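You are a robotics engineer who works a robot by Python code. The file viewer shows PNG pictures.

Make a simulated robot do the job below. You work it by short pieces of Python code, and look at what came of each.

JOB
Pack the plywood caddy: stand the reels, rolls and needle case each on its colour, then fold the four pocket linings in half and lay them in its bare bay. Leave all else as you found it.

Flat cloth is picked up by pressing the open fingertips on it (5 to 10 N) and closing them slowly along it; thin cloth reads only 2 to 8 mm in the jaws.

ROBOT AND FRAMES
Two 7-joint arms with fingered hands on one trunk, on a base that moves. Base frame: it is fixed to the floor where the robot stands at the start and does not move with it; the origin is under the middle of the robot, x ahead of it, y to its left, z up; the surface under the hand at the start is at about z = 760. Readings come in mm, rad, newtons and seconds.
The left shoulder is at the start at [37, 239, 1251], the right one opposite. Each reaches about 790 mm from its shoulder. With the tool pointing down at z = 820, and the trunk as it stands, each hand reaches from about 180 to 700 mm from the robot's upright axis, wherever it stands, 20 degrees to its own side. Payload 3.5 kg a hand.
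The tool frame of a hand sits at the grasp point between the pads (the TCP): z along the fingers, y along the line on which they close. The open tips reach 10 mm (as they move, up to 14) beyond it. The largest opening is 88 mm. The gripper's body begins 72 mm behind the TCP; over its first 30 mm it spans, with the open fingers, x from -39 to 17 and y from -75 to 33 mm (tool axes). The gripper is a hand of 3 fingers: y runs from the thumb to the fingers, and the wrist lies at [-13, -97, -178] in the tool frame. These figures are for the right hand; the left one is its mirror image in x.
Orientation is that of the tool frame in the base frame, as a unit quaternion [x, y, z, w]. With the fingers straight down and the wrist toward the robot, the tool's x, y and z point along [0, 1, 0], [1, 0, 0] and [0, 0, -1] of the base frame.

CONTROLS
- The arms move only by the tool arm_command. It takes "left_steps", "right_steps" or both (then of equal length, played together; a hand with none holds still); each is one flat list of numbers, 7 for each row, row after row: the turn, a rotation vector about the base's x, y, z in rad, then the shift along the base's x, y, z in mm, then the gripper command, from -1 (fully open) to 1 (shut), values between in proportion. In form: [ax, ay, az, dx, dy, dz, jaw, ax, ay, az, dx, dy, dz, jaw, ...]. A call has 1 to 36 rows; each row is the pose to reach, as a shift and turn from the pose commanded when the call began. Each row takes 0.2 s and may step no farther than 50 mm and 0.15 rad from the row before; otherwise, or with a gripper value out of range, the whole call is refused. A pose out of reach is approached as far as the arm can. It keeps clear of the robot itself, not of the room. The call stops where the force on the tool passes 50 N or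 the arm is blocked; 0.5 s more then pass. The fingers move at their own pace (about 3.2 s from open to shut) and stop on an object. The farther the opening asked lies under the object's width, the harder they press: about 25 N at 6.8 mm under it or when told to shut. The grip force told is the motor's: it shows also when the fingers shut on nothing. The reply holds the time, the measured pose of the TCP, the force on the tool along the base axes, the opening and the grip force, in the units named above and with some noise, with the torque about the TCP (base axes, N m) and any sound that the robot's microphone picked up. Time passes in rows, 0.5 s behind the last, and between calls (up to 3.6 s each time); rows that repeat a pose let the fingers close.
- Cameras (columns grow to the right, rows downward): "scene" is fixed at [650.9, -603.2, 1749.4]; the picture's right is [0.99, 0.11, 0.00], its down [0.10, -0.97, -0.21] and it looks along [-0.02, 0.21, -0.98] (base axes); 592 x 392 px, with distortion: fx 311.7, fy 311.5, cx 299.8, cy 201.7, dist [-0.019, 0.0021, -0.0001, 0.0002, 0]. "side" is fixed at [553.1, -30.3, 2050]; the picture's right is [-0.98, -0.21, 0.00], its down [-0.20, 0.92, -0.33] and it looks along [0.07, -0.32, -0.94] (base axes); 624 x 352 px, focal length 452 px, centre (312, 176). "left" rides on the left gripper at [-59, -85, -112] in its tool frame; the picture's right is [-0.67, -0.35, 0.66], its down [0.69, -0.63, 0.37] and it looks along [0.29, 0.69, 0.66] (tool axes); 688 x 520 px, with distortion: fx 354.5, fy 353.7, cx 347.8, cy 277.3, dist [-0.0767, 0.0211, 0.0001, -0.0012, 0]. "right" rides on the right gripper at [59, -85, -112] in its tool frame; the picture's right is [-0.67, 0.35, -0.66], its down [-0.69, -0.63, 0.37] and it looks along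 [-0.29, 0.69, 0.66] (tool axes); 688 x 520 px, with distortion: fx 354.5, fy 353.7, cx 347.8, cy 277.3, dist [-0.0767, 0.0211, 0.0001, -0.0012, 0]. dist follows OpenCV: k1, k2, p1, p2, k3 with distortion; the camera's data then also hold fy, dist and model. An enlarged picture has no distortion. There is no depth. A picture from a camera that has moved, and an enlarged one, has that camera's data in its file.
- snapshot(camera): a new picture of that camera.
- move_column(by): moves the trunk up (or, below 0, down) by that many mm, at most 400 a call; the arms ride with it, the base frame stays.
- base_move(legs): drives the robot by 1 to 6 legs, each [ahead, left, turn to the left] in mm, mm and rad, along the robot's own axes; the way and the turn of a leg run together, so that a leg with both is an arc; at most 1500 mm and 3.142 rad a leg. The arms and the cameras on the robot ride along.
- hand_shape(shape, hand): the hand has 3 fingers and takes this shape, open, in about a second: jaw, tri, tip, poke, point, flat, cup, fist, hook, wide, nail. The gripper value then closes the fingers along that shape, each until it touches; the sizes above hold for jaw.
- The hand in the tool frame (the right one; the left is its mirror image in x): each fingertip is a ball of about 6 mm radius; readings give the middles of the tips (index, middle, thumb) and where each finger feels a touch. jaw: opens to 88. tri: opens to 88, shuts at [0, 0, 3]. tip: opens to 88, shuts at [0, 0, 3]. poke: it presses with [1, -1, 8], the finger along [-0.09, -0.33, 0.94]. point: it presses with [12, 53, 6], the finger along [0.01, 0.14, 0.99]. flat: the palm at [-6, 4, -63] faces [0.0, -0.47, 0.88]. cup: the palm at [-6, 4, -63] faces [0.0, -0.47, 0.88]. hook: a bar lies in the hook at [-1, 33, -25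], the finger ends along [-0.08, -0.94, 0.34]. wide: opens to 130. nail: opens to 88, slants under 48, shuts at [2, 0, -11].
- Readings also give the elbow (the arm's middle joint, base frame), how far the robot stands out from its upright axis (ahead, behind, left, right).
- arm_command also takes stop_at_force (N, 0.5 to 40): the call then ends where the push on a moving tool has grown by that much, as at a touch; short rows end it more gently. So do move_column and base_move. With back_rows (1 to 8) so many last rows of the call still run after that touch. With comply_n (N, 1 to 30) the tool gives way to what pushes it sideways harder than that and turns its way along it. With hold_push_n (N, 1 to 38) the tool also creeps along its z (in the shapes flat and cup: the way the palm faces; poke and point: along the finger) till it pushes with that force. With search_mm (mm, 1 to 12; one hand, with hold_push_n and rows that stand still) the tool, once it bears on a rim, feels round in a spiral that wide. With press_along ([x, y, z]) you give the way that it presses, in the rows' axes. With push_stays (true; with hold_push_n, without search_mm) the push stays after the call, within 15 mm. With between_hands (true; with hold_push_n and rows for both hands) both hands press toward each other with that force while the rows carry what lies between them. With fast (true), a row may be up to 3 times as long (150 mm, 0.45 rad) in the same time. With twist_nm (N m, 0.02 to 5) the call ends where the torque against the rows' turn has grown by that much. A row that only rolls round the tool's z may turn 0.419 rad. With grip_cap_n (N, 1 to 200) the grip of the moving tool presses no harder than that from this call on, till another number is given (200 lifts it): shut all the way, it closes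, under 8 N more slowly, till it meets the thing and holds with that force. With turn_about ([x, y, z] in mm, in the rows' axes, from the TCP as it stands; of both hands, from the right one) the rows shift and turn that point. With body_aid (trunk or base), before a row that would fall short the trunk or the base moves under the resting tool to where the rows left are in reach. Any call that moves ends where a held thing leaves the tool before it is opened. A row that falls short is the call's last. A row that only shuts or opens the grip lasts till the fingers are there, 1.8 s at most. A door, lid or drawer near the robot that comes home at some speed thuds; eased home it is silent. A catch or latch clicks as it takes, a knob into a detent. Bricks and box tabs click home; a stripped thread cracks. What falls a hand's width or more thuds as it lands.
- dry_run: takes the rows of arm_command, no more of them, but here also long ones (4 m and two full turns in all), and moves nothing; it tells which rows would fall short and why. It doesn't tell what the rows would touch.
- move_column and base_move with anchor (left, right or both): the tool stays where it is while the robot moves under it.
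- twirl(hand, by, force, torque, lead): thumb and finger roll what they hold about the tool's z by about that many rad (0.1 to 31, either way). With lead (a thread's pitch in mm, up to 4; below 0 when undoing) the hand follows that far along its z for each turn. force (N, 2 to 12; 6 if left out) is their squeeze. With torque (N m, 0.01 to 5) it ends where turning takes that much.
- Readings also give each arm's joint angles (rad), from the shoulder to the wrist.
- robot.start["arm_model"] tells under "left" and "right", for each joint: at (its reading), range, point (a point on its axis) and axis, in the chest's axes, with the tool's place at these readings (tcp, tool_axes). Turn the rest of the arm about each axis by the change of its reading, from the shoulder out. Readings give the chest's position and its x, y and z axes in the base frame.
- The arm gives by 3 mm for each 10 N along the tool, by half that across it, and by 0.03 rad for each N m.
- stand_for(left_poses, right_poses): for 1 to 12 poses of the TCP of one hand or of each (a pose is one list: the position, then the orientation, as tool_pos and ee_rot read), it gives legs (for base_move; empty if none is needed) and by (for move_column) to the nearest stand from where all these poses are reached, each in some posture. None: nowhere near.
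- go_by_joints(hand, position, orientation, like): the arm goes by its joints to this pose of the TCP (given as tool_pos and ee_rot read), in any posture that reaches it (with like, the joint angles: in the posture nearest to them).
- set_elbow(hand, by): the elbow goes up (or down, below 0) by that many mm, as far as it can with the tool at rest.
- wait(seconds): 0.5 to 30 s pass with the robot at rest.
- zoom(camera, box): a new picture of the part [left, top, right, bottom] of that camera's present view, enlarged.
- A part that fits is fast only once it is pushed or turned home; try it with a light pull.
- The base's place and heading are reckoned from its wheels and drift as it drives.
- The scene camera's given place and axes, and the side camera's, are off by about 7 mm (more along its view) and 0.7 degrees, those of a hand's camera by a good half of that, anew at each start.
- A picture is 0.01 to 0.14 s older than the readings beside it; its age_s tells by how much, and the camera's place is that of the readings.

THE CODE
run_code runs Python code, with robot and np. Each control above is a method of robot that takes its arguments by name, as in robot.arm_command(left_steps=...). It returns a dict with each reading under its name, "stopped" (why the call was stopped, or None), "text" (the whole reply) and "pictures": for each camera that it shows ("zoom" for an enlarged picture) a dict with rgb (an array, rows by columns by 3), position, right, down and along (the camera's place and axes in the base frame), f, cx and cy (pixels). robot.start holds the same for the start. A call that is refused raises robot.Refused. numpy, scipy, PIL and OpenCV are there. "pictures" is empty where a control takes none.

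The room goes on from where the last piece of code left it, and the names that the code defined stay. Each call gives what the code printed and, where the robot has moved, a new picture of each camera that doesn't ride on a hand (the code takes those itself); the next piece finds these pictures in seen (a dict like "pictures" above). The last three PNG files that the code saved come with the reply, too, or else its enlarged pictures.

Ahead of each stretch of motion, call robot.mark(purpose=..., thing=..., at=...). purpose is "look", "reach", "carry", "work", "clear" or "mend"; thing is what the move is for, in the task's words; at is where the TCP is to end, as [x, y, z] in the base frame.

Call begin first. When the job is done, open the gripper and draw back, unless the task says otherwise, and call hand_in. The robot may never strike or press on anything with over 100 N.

Request:
begin()

```text
The code runs in /workdir/runs/start0.
clock: 0.0
left_tool_pos: [427.0, -58.2, 1018.3]
left_ee_rot: [0.707, 0.707, 0.0, -0.001]
left_wrist_force: [0.0, 0.0, 0.0]
left_wrist_torque: [0.0, 0.0, 0.0]
left_finger_gap: 87.5
left_grasp_force: 0.1
left_shape: jaw
left_fingertips: [[-4.9, 49.4, 1.2], [9.0, 49.8, 2.7], [0.5, -50.2, 0.6]]
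left_joint angles: [0.7, -0.164, -0.623, 1.805, 0.763, -2.487, 1.726]
left_elbow: [213.0, 151.0, 1021.0]
right_tool_pos: [344.0, -377.9, 977.5]
right_ee_rot: [0.706, 0.708, -0.001, -0.001]
right_wrist_force: [0.0, 0.0, 0.0]
right_wrist_torque: [0.0, 0.0, 0.0]
right_finger_gap: 87.5
right_grasp_force: 0.0
right_shape: jaw
right_fingertips: [[5.0, 48.4, 1.8], [-9.4, 49.8, 2.7], [0.5, -50.2, 1.2]]
right_joint angles: [-0.262, 1.714, -0.141, 2.328, 0.962, -0.867, 1.347]
right_elbow: [35.0, -540.0, 1281.0]
trunk travel left (down, up): [-323.0, 132.0]
robot x, y, heading: [-2.3, 1.8, -0.009]
stands out: [490.0, 230.0, 310.0, 610.0]
chest position: [-13.8, -2.4, 1247.6]
chest axes: [[0.9988, 0.0001, -0.0491], [0.0, 1.0, 0.0019], [0.0491, -0.0019, 0.9988]]
at 0 s; pictures: scene, side
```

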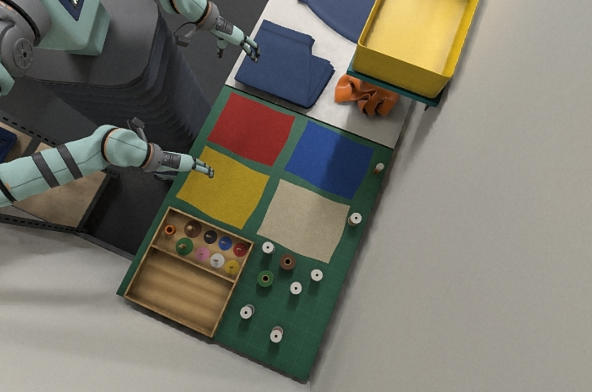

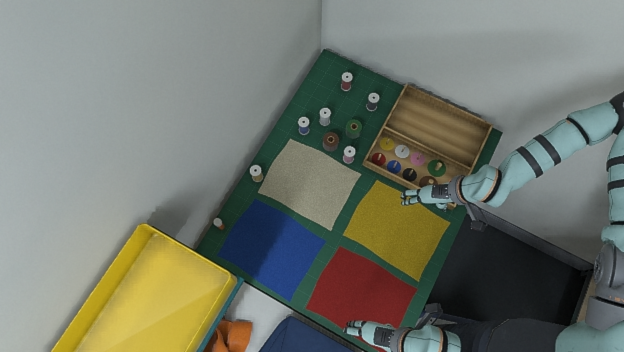

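```python
from PIL import Image
import cv2
def save(p,name):
    Image.fromarray(p['rgb']).save(name)
print(robot.start.keys())
print(robot.start['text'])
print(robot.start['arm_model'])
for k,p in robot.start['pictures'].items():
    print(k,{a:b for a,b in p.items() if a!='rgb'})
z1=robot.zoom(camera='scene',box=[110,190,270,350])
z2=robot.zoom(camera='scene',box=[230,190,390,350])
z3=robot.zoom(camera='scene',box=[160,80,400,280])
for z in (z1,z2,z3):
    p=z['pictures']['zoom']; print(p['rgb'].shape,{a:b for a,b in p.items() if a!='rgb'})
```

```text
dict_keys(['stopped', 'text', 'clock', 'left_tool_pos', 'left_ee_rot', 'left_wrist_force', 'left_wrist_torque', 'left_finger_gap', 'left_grasp_force', 'left_shape', 'left_fingertips', 'left_joint angles', 'left_elbow', 'right_tool_pos', 'right_ee_rot', 'right_wrist_force', 'right_wrist_torque', 'right_finger_gap', 'right_grasp_force', 'right_shape', 'right_fingertips', 'right_joint angles', 'right_elbow', 'trunk travel left (down, up)', 'robot x, y, heading', 'stands out', 'chest position', 'chest axes', 'pictures', 'arm_model'])
clock: 0.0
left_tool_pos: [427.0, -58.2, 1018.3]
left_ee_rot: [0.707, 0.707, 0.0, -0.001]
left_wrist_force: [0.0, 0.0, 0.0]
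left_wrist_torque: [0.0, 0.0, 0.0]
left_finger_gap: 87.5
left_grasp_force: 0.1
left_shape: jaw
left_fingertips: [[-4.9, 49.4, 1.2], [9.0, 49.8, 2.7], [0.5, -50.2, 0.6]]
left_joint angles: [0.7, -0.164, -0.623, 1.805, 0.763, -2.487, 1.726]
left_elbow: [213.0, 151.0, 1021.0]
right_tool_pos: [344.0, -377.9, 977.5]
right_ee_rot: [0.706, 0.708, -0.001, -0.001]
right_wrist_force: [0.0, 0.0, 0.0]
right_wrist_torque: [0.0, 0.0, 0.0]
right_finger_gap: 87.5
right_grasp_force: 0.0
right_shape: jaw
right_fingertips: [[5.0, 48.4, 1.8], [-9.4, 49.8, 2.7], [0.5, -50.2, 1.2]]
right_joint angles: [-0.262, 1.714, -0.141, 2.328, 0.962, -0.867, 1.347]
right_elbow: [35.0, -540.0, 1281.0]
trunk travel left (down, up): [-323.0, 132.0]
robot x, y, heading: [-2.3, 1.8, -0.009]
stands out: [490.0, 230.0, 310.0, 610.0]
chest position: [-13.8, -2.4, 1247.6]
chest axes: [[0.9988, 0.0001, -0.0491], [0.0, 1.0, 0.0019], [0.0491, -0.0019, 0.9988]]
{'left': {'at': [0.69918, -0.16371, -0.62378, 1.80467, 0.76219, -2.48709, 1.72648], 'range': [[-1.15192, 2.96706], [-0.40143, 2.56563], [-2.56563, 2.56563], [0.03491, 2.51327], [-2.86234, 2.86234], [-2.86234, 2.86234], [-3.00197, 3.00197]], 'point': [[38.2, 175.4, 0.8], [51.0, 241.4, 5.1], [103.1, 221.0, -65.8], [237.7, 152.7, -215.7], [285.0, 83.0, -169.6], [344.5, -41.3, -32.6], [379.7, -41.4, -74.9]], 'axis': [[0.0003, -0.9559, -0.2937], [0.7645, -0.1891, 0.6163], [-0.5768, 0.2265, 0.7849], [-0.6803, -0.6651, -0.308], [-0.3063, 0.6397, -0.7049], [-0.9775, 0.1336, -0.1635], [-0.64, 0.0013, 0.7683]], 'slides': [False, False, False, False, False, False, False], 'tcp': [450.0, -54.3, -205.5], 'tool_axes': [[-0.0004, 1.0, -0.0019], [0.9988, 0.0004, 0.0488], [0.0488, -0.0019, -0.9988]]}, 'right': {'at': [-0.26162, 1.71426, -0.14224, 2.32862, 0.96168, -0.86813, 1.34652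], 'range': [[-1.15192, 2.96706], [-0.40143, 2.56563], [-2.56563, 2.56563], [0.03491, 2.51327], [-2.86234, 2.86234], [-2.86234, 2.86234], [-3.00197, 3.00197]], 'point': [[38.1, -170.6, 1.5], [33.0, -237.8, 2.2], [29.3, -327.0, 15.8], [47.3, -538.0, 36.4], [128.5, -504.9, -2.6], [263.9, -386.3, -76.1], [299.0, -386.4, -118.4]], 'axis': [[-0.0005, -0.9548, 0.2974], [-0.9663, 0.077, 0.2456], [-0.0407, -0.9879, 0.1498], [0.3885, 0.1225, 0.9132], [0.6965, 0.6098, -0.3782], [0.9693, -0.1904, 0.1557], [0.6391, -0.002, -0.7691]], 'slides': [False, False, False, False, False, False, False], 'tcp': [369.1, -374.1, -249.1], 'tool_axes': [[-0.0016, 1.0, -0.0039], [0.9989, 0.0018, 0.0476], [0.0476, -0.0038, -0.9989]]}}
scene {'position': array([ 650.9, -603.2, 1749.4]), 'right': array([0.9944, 0.1061, 0.    ]), 'down': array([ 0.1038, -0.9721, -0.2102]), 'along': array([-0.0223,  0.209 , -0.9777]), 'f': 311.7, 'cx': 299.8, 'cy': 201.7, 'fy': 311.5, 'dist': array([-0.019 ,  0.0021, -0.0001,  0.0002,  0.    ]), 'model': 'radial', 'age_s': 0.024}
right {'position': array([ 259.2, -318.8, 1089.1]), 'right': array([ 0.3507, -0.6692,  0.6552]), 'down': array([-0.6285, -0.6869, -0.3651]), 'along': array([ 0.6943, -0.2837, -0.6615]), 'f': 354.5, 'cx': 347.8, 'cy': 277.3, 'fy': 353.7, 'dist': array([-0.0767,  0.0211,  0.0001, -0.0012,  0.    ]), 'model': 'radial', 'age_s': 0.049}
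left {'position': array([ 341. , -117.4, 1130.4]), 'right': array([-0.348 , -0.6689, -0.6569]), 'down': array([-0.63  ,  0.6858, -0.3645]), 'along': array([ 0.6943,  0.287 , -0.66  ]), 'f': 354.5, 'cx': 347.8, 'cy': 277.3, 'fy': 353.7, 'dist': array([-0.0767,  0.0211,  0.0001, -0.0012,  0.    ]), 'model': 'radial', 'age_s': 0.053}
side {'position': array([ 553.1,  -30.3, 2050. ]), 'right': array([-0.9779, -0.209 ,  0.    ]), 'down': array([-0.1971,  0.9224, -0.332 ]), 'along': array([ 0.0694, -0.3247, -0.9433]), 'f': 451.6, 'cx': 312.0, 'cy': 176.0, 'age_s': 0.028}
(393, 592, 3) {'position': array([ 650.9, -603.2, 1749.4]), 'right': array([0.9944, 0.1061, 0.    ]), 'down': array([ 0.1038, -0.9721, -0.2102]), 'along': array([-0.0223,  0.209 , -0.9777]), 'f': 756.2, 'cx': 564.9, 'cy': 28.5, 'age_s': 0.024}
(393, 592, 3) {'position': array([ 650.9, -603.2, 1749.4]), 'right': array([0.9944, 0.1061, 0.    ]), 'down': array([ 0.1038, -0.9721, -0.2102]), 'along': array([-0.0223,  0.209 , -0.9777]), 'f': 760.1, 'cx': 270.9, 'cy': 28.4, 'age_s': 0.024}
(393, 592, 3) {'position': array([ 650.9, -603.2, 1749.4]), 'right': array([0.9944, 0.1061, 0.    ]), 'down': array([ 0.1038, -0.9721, -0.2102]), 'along': array([-0.0223,  0.209 , -0.9777]), 'f': 607.6, 'cx': 334.9, 'cy': 239.0, 'age_s': 0.024}
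at 0 s; pictures: 002_zoom.png, 003_zoom.png, 004_zoom.png
```

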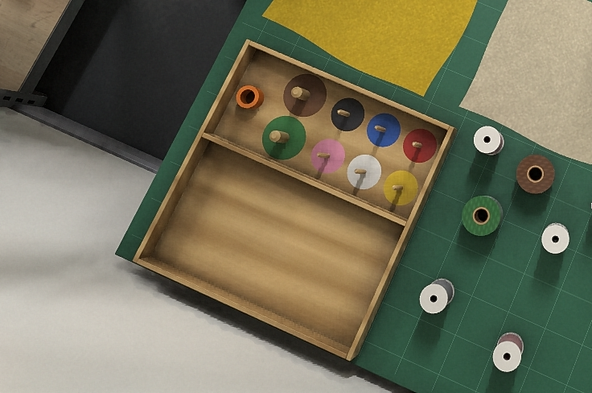

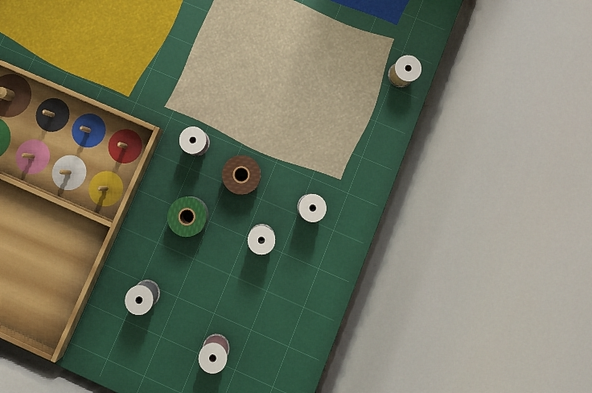

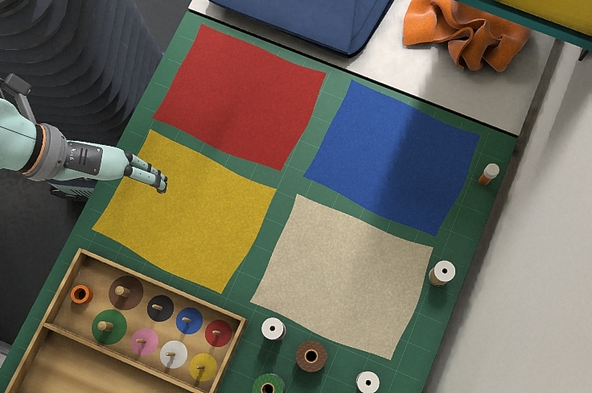

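```python
def Z(cam,box):
    return robot.zoom(camera=cam,box=box)['pictures']['zoom']
zs1=Z('side',[280,60,400,170])
zs2=Z('side',[355,110,475,215])
zs3=Z('side',[190,140,310,250])
```

```text
at 0 s; pictures: 005_zoom.png, 006_zoom.png, 007_zoom.png
```

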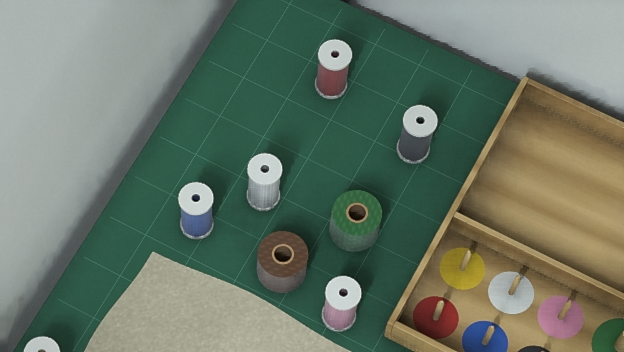

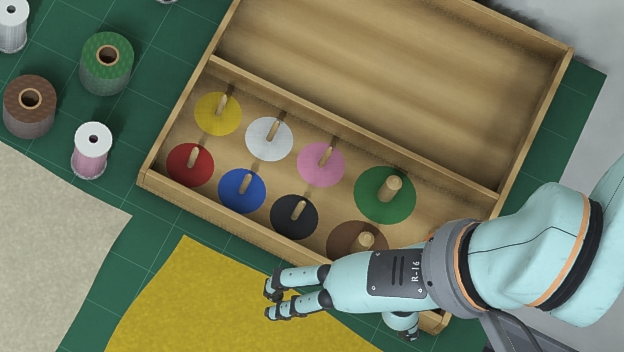

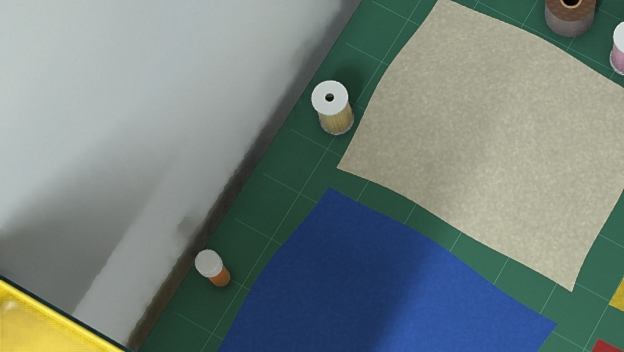

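```python
save(robot.start['pictures']['left'],'l.png');save(robot.start['pictures']['right'],'r.png')
zc=Z('scene',[155,200,255,285]); save(zc,'zc.png')
```

```text
at 0 s; pictures: l.png, r.png, zc.png
```

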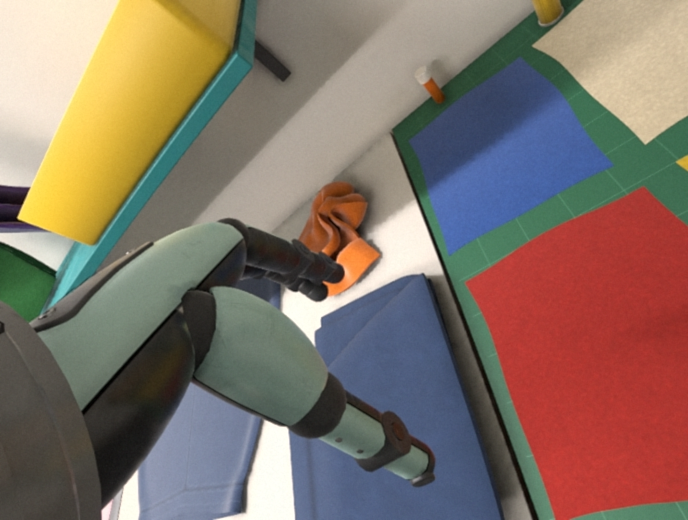

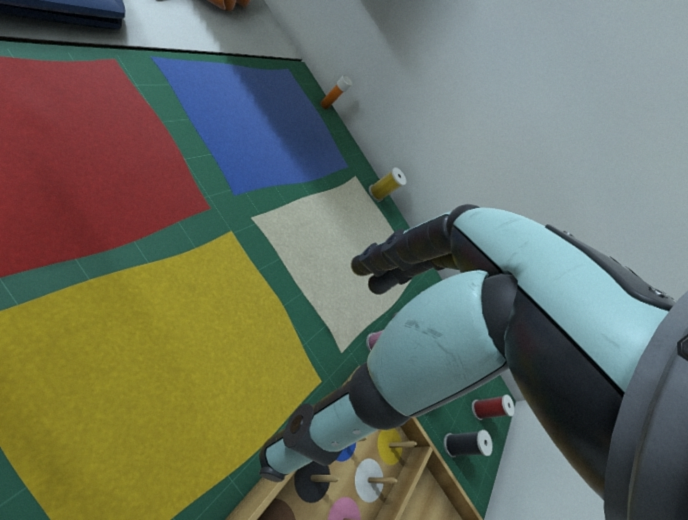

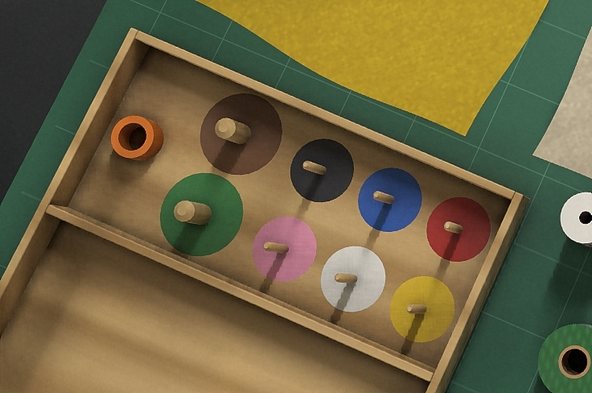

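```python
import os
def undist_pts(p,uv):
    uv=np.array(uv,float).reshape(-1,2)
    fx=p['f'];fy=p.get('fy',fx)
    K=np.array([[fx,0,p['cx']],[0,fy,p['cy']],[0,0,1]])
    d=np.array(p.get('dist',np.zeros(5)),float)
    return cv2.undistortPointsIter(uv.reshape(-1,1,2),K,d,None,None,(cv2.TERM_CRITERIA_COUNT|cv2.TERM_CRITERIA_EPS,50,1e-10)).reshape(-1,2)
def Rm(p):
    R=np.array([p['right'],p['down'],p['along']],float).T
    u,s,vt=np.linalg.svd(R); return u@vt
def ray(p,uv):
    n=undist_pts(p,uv); d=np.c_[n,np.ones(len(n))]@Rm(p).T
    return d/np.linalg.norm(d,axis=1)[:,None]
def onz(p,uv,z):
    d=ray(p,uv);o=np.array(p['position'],float)
    return o+d*((z-o[2])/d[:,2])[:,None]
def proj(p,X):
    X=np.array(X,float).reshape(-1,3)
    c=(X-np.array(p['position']))@Rm(p)
    x=c[:,0]/c[:,2];y=c[:,1]/c[:,2]
    k1,k2,p1,p2,k3=p.get('dist',np.zeros(5))
    r2=x*x+y*y;f=1+k1*r2+k2*r2*r2+k3*r2**3
    xd=x*f+2*p1*x*y+p2*(r2+2*x*x);yd=y*f+p1*(r2+2*y*y)+2*p2*x*y
    return np.c_[p['f']*xd+p['cx'],p.get('fy',p['f'])*yd+p['cy']]
def tri(obs):
    A=np.zeros((3,3));b=np.zeros(3);L=[]
    for p,uv in obs:
        d=ray(p,uv)[0];o=np.array(p['position'],float);M=np.eye(3)-np.outer(d,d);A+=M;b+=M@o;L.append((M,o))
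    X=np.linalg.solve(A,b)
    return X,[float(np.linalg.norm(M@(X-o))) for M,o in L]
np.set_printoptions(precision=1,suppress=True,linewidth=170)
def mosaic(cam,box,tw,th):
    # stitched 6x undistorted picture
    tiles=[]
    xs=np.arange(box[0],box[2],tw*0.9);ys=np.arange(box[1],box[3],th*0.9)
    W,H={'scene':(592,392),'side':(624,352),'left':(688,520),'right':(688,520)}[cam]
    for y in ys:
        for x in xs:
            x0=min(x,W-tw);y0=min(y,H-th)
            tiles.append(Z(cam,[int(x0),int(y0),int(x0+tw),int(y0+th)]))
    f=np.median([t['f'] for t in tiles])
    ext=np.array([[(-t['cx'])/t['f'],(-t['cy'])/t['f'],(t['rgb'].shape[1]-1-t['cx'])/t['f'],(t['rgb'].shape[0]-1-t['cy'])/t['f']] for t in tiles])
    x0,y0=ext[:,0].min(),ext[:,1].min();x1,y1=ext[:,2].max(),ext[:,3].max()
    w=int((x1-x0)*f);h=int((y1-y0)*f);cx=-x0*f;cy=-y0*f
    acc=np.zeros((h,w,3),np.float32);wt=np.zeros((h,w),np.float32)
    for t in tiles:
        s=f/t['f'];M=np.array([[s,0,cx-s*t['cx']],[0,s,cy-s*t['cy']]])
        hh,ww=t['rgb'].shape[:2]
        m=np.minimum(np.minimum(np.arange(hh),np.arange(hh)[::-1])[:,None],np.minimum(np.arange(ww),np.arange(ww)[::-1])[None,:]).astype(np.float32)
        mm=cv2.warpAffine(m,M,(w,h));acc+=cv2.warpAffine(t['rgb'].astype(np.float32),M,(w,h),flags=cv2.INTER_CUBIC)*mm[...,None];wt+=mm
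    out={k:tiles[0][k] for k in('position','right','down','along')}
    out.update(rgb=np.clip(acc/np.maximum(wt,1e-6)[...,None],0,255).astype(np.uint8),f=f,cx=cx,cy=cy)
    return out
A0=mosaic('scene',[105,60,400,385],98,65)
B0=mosaic('side',[185,40,510,350],104,58)
print(A0['rgb'].shape,B0['rgb'].shape,A0['f'],B0['f'])
save(A0,'A0.png');save(B0,'B0.png')
```

```text
(2003, 2189, 3) (1873, 2303, 3) 1856.75 2709.8
at 0 s; pictures: none, as the robot has not moved
```

View /workdir/runs/start0/A0.png

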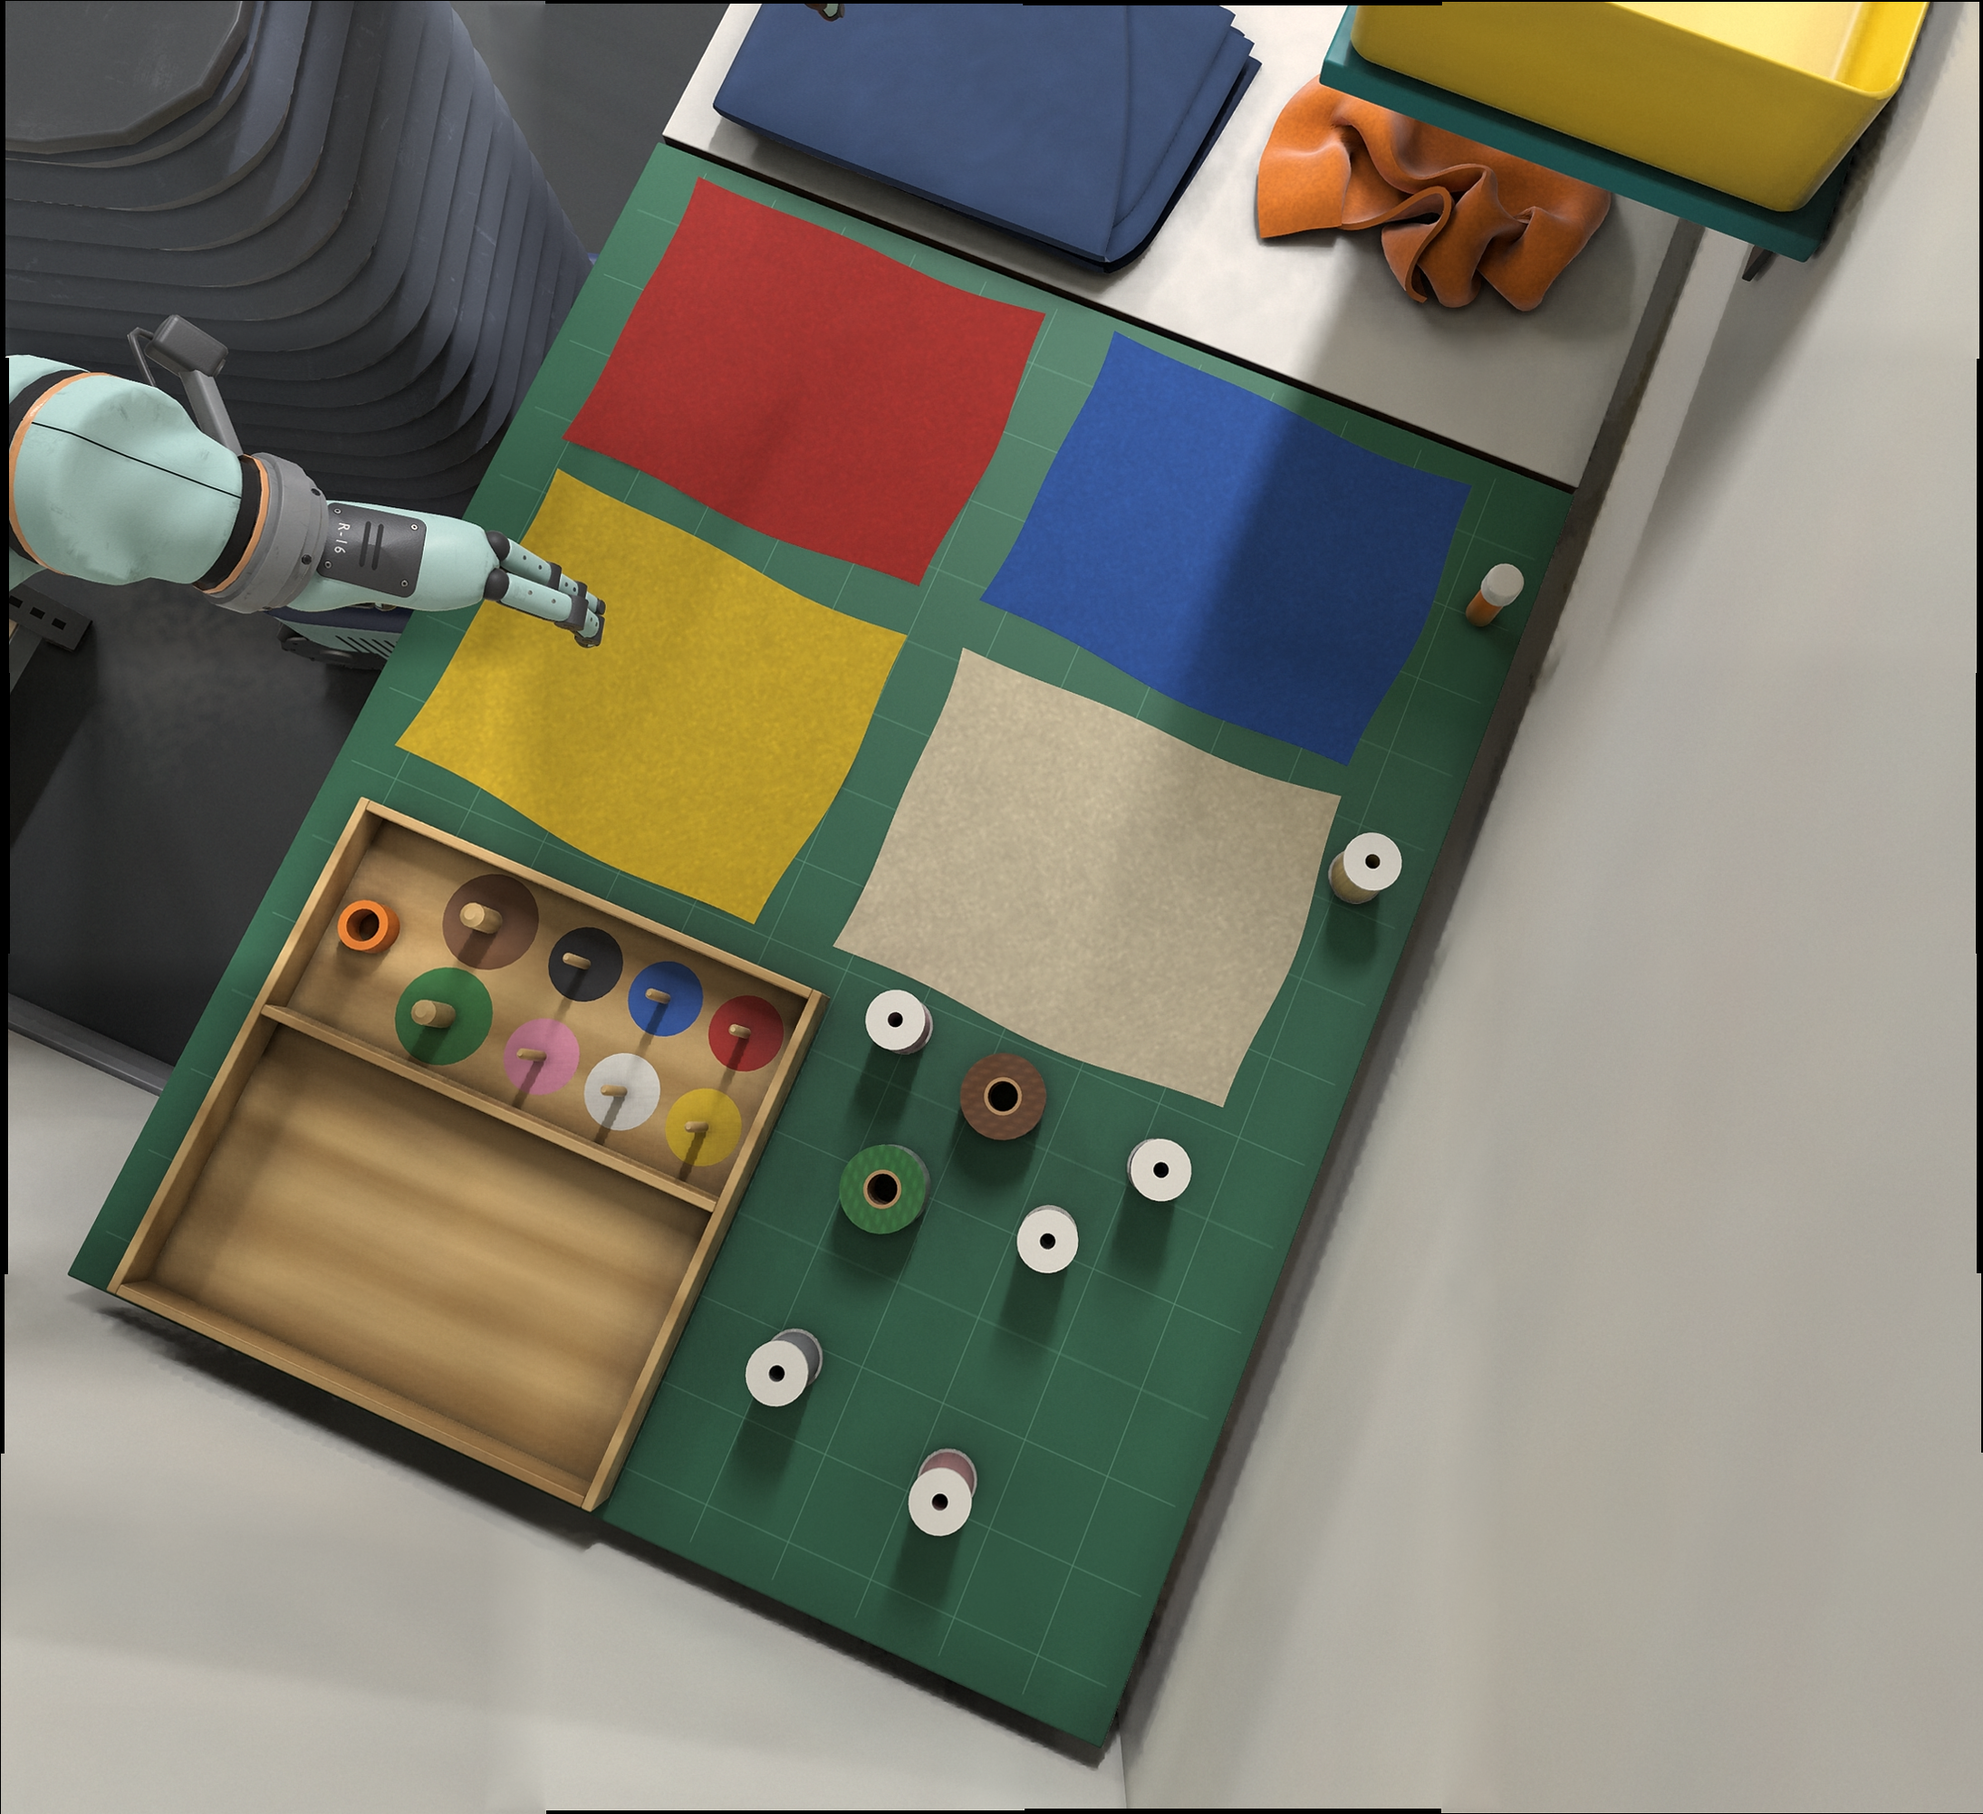

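View /workdir/runs/start0/B0.png

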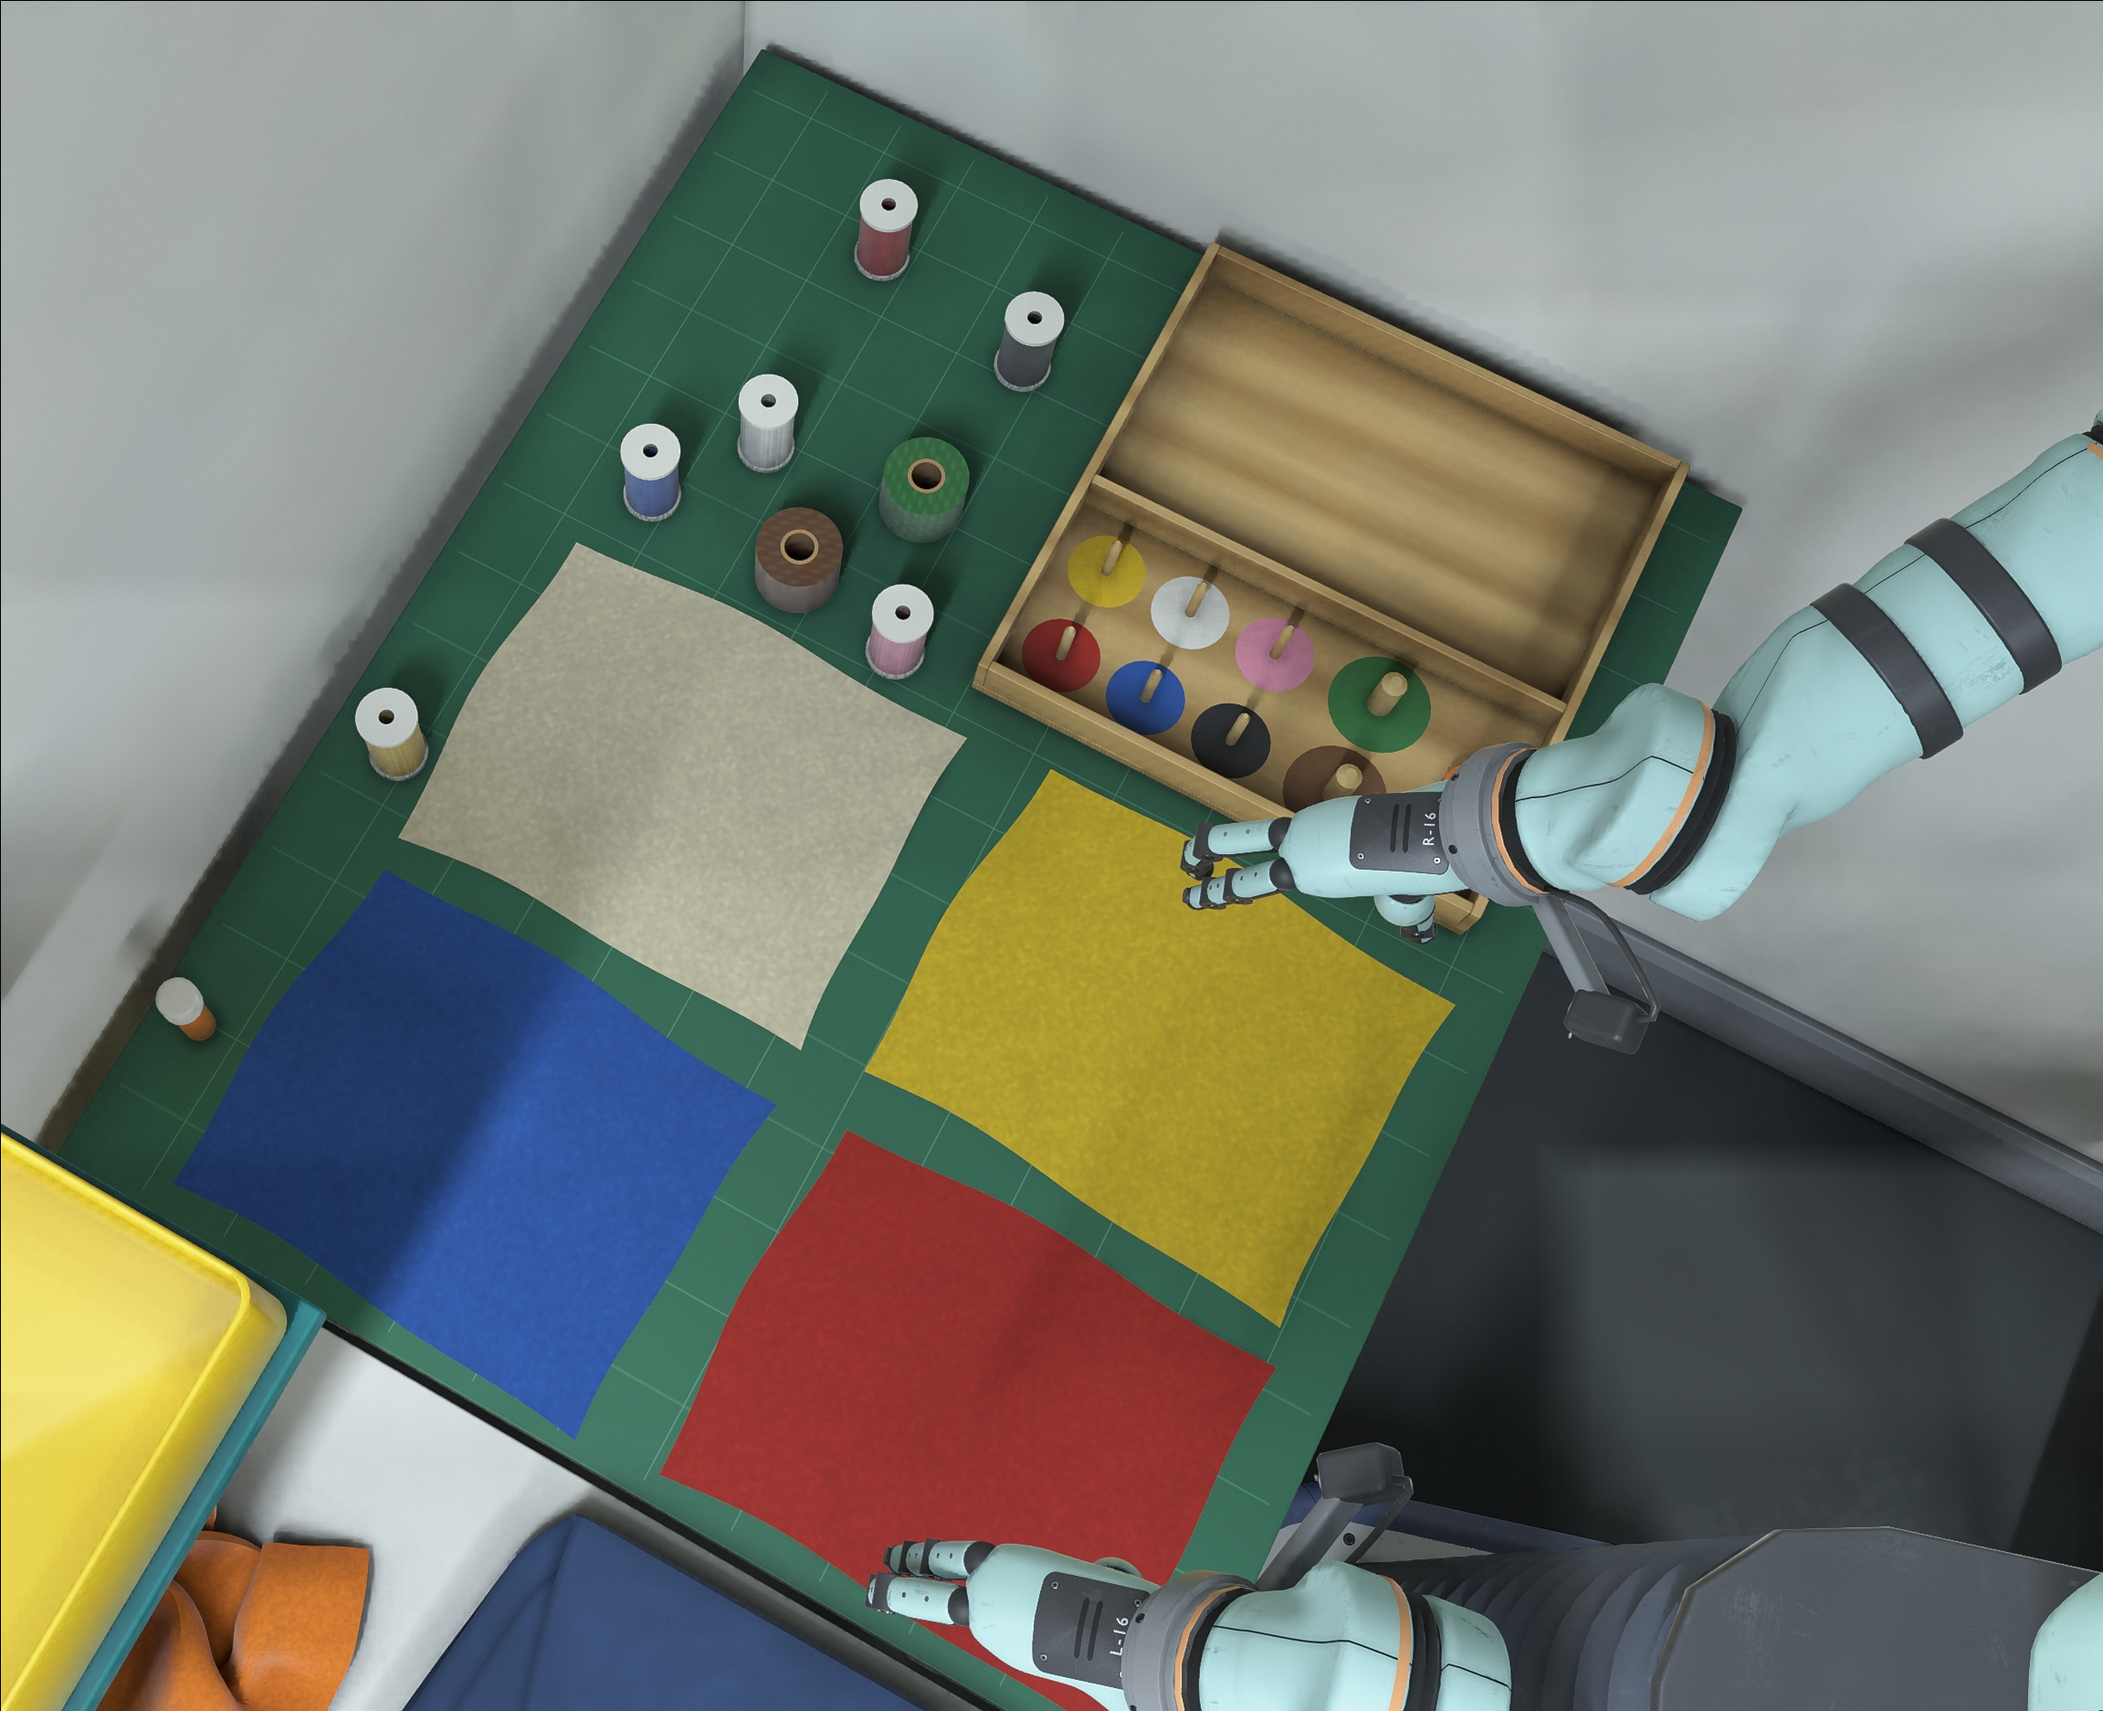

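```python
sA=2189/2016;sB=2303/2135
F={ # name: (A px, B px) in display coords
'Y_far_r':((767,939),(1066,781)),'Y_far_l':((922,647),(878,1087)),'Y_near_l':((567,477),(1299,1346)),'Y_near_r':((402,758),(1477,1020)),
'R_far_r':((935,596),(860,1147)),'R_far_l':((1063,319),(671,1496)),'R_near_r':((573,445),(1295,1388)),
'B_near_l':((1133,337),(584,1461)),'B_near_r':((996,610),(788,1121)),'B_far_r':((1370,779),(391,883)),'B_far_l':((1495,493),(177,1199)),
'W_near_l':((979,659),(813,1065)),'W_near_r':((847,962),(981,749)),'W_far_r':((1243,1126),(585,550)),'W_far_l':((1363,810),(404,850)),
'T_far_r':((1119,1776),(774,50)),'T_near_r':((69,1296),(1769,516)),
'pink':((910,1037),(916.5,621.5)),'blue':((1180,1190),(660,457)),'white':((1065,1262),(780,406.5)),'black':((789.5,1397),(1050,322)),'red':((955,1527),(902,207)),'yellow':((1395,876),(392,727)),
'brown':((1019,1114.5),(811.5,554.5)),'green':((897,1209),(940,482.5)),'case':((1529,592),(181,1012)),
'd_red':((758,1051),(1077,664.5)),'d_blue':((676.5,1015.5),(1162.5,707.5)),'d_black':((595,980.5),(1249,751)),'d_yellow':((715,1146),(1123.5,579)),'d_white':((632.5,1110),(1208,621.5)),'d_pink':((550.5,1074.5),(1294,664)),'d_green':((451,1033),(1400,715)),
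'p_green':((433,1030),(1415,694)),'p_brown':((482,932),(1369,787)),
'p_red':((747,1048),(1086,641)),'p_blue':((662,1011),(1174,684)),'p_black':((578,975),(1263,728)),'p_yellow':((702,1146),(1133,554)),'p_white':((617,1109),(1220,596)),'p_pink':((532,1072),(1309,639)),
'C_far_l':((841,1011),(988,692)),'C_far_r':((601,1537),(1231,247)),'C_near_r':((109,1311),(1715,471)),'Div_far':((727,1227),(1112,486)),'Div_near':((268,1027),(1588,717)),
}
P0={}
for k,(a,b) in F.items():
    X,e=tri([(A0,np.array(a)*sA),(B0,np.array(b)*sB)]);P0[k]=X;print(k,X,np.round(e,1))
```

```text
Y_far_r [ 454.2 -501.7  762.2] [0.4 0.4]
Y_far_l [ 521.6 -316.2  758.6] [1.2 1.2]
Y_near_l [ 289.6 -230.9  757.6] [1. 1.]
Y_near_r [ 221.1 -417.2  757.4] [0. 0.]
R_far_r [ 525.1 -283.4  758.4] [0.9 0.9]
R_far_l [583.  -93.6 759. ] [1.5 1.5]
R_near_r [ 289.3 -209.8  757.8] [0.5 0.5]
B_near_l [ 628.4 -101.   758.7] [1.8 1.8]
B_near_r [ 563.6 -288.7  759.9] [1.4 1.4]
B_far_r [ 796.3 -369.6  761.5] [1.7 1.7]
B_far_l [ 860.  -183.   763.8] [2.4 2.4]
W_near_l [ 556.9 -320.3  759.6] [1.3 1.3]
W_near_r [ 502.4 -510.   762.7] [0.5 0.5]
W_far_r [ 738.2 -578.4  766.9] [1.3 1.3]
W_far_l [ 793.7 -388.8  762.1] [1.9 1.9]
T_far_r [ 700.8 -913.7  778.7] [0.1 0.1]
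T_near_r [  93.5 -741.1  758. ] [1.6 1.6]
pink [ 550.3 -551.9  820.5] [0.6 0.6]
blue [ 702.9 -616.3  823.3] [1.1 1.1]
white [ 646.  -659.2  824.2] [0.5 0.5]
black [ 511.7 -740.9  824.2] [0.3 0.3]
red [ 604.4 -793.1  828.2] [0. 0.]
yellow [ 805.6 -436.4  819.9] [1.9 1.9]
brown [ 612.9 -586.1  802.9] [0.8 0.8]
green [ 553.  -642.7  803.3] [0.3 0.3]
case [ 869.8 -266.1  823.5] [2.2 2.2]
d_red [ 460.1 -566.2  771. ] [0.3 0.3]
d_blue [ 410.7 -551.3  770.3] [0.1 0.1]
d_black [ 361.  -536.5  769.5] [0.1 0.1]
d_yellow [ 443.7 -621.   772.5] [0.2 0.2]
d_white [ 394.1 -606.3  770.7] [0.2 0.2]
d_pink [ 344.4 -591.8  769.4] [0.3 0.3]
d_green [ 283.7 -574.7  768.2] [0.3 0.3]
p_green [ 284.2 -575.2  798.3] [0.8 0.8]
p_brown [ 301.2 -518.6  797.2] [0.5 0.5]
p_red [ 460.2 -566.5  804.3] [0.1 0.1]
p_blue [ 410.7 -551.6  805. ] [0.1 0.1]
p_black [ 361.2 -537.   804.3] [0.2 0.2]
p_yellow [ 443.8 -621.1  806. ] [0.2 0.2]
p_white [ 394.5 -606.7  805.4] [0.5 0.5]
p_pink [ 344.6 -592.1  804.6] [0.8 0.8]
C_far_l [ 504.6 -539.   774.2] [0.7 0.7]
C_far_r [ 419.3 -824.   799. ] [1.5 1.5]
C_near_r [ 138.3 -741.   796.7] [1.6 1.6]
Div_far [ 461.4 -662.3  798.5] [0.9 0.9]
Div_near [ 191.5 -583.2  794.3] [0.7 0.7]
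at 0 s; pictures: none, as the robot has not moved
```

```python
A1=mosaic('scene',[0,0,240,300],196,130)
B1=mosaic('side',[400,60,624,352],208,117)
R0=mosaic('right',[0,0,600,520],344,260)
L0=mosaic('left',[340,0,688,520],344,260)
for n,p in dict(A1=A1,B1=B1,R0=R0,L0=L0).items():
    save(p,n+'.png');print(n,p['rgb'].shape,p['f'])
```

```text
A1 (1101, 1123, 3) 921.4000000000001
B1 (875, 671, 3) 1354.9
R0 (1034, 1307, 3) 655.55
L0 (1032, 699, 3) 652.8
at 0 s; pictures: B1.png, R0.png, L0.png
```

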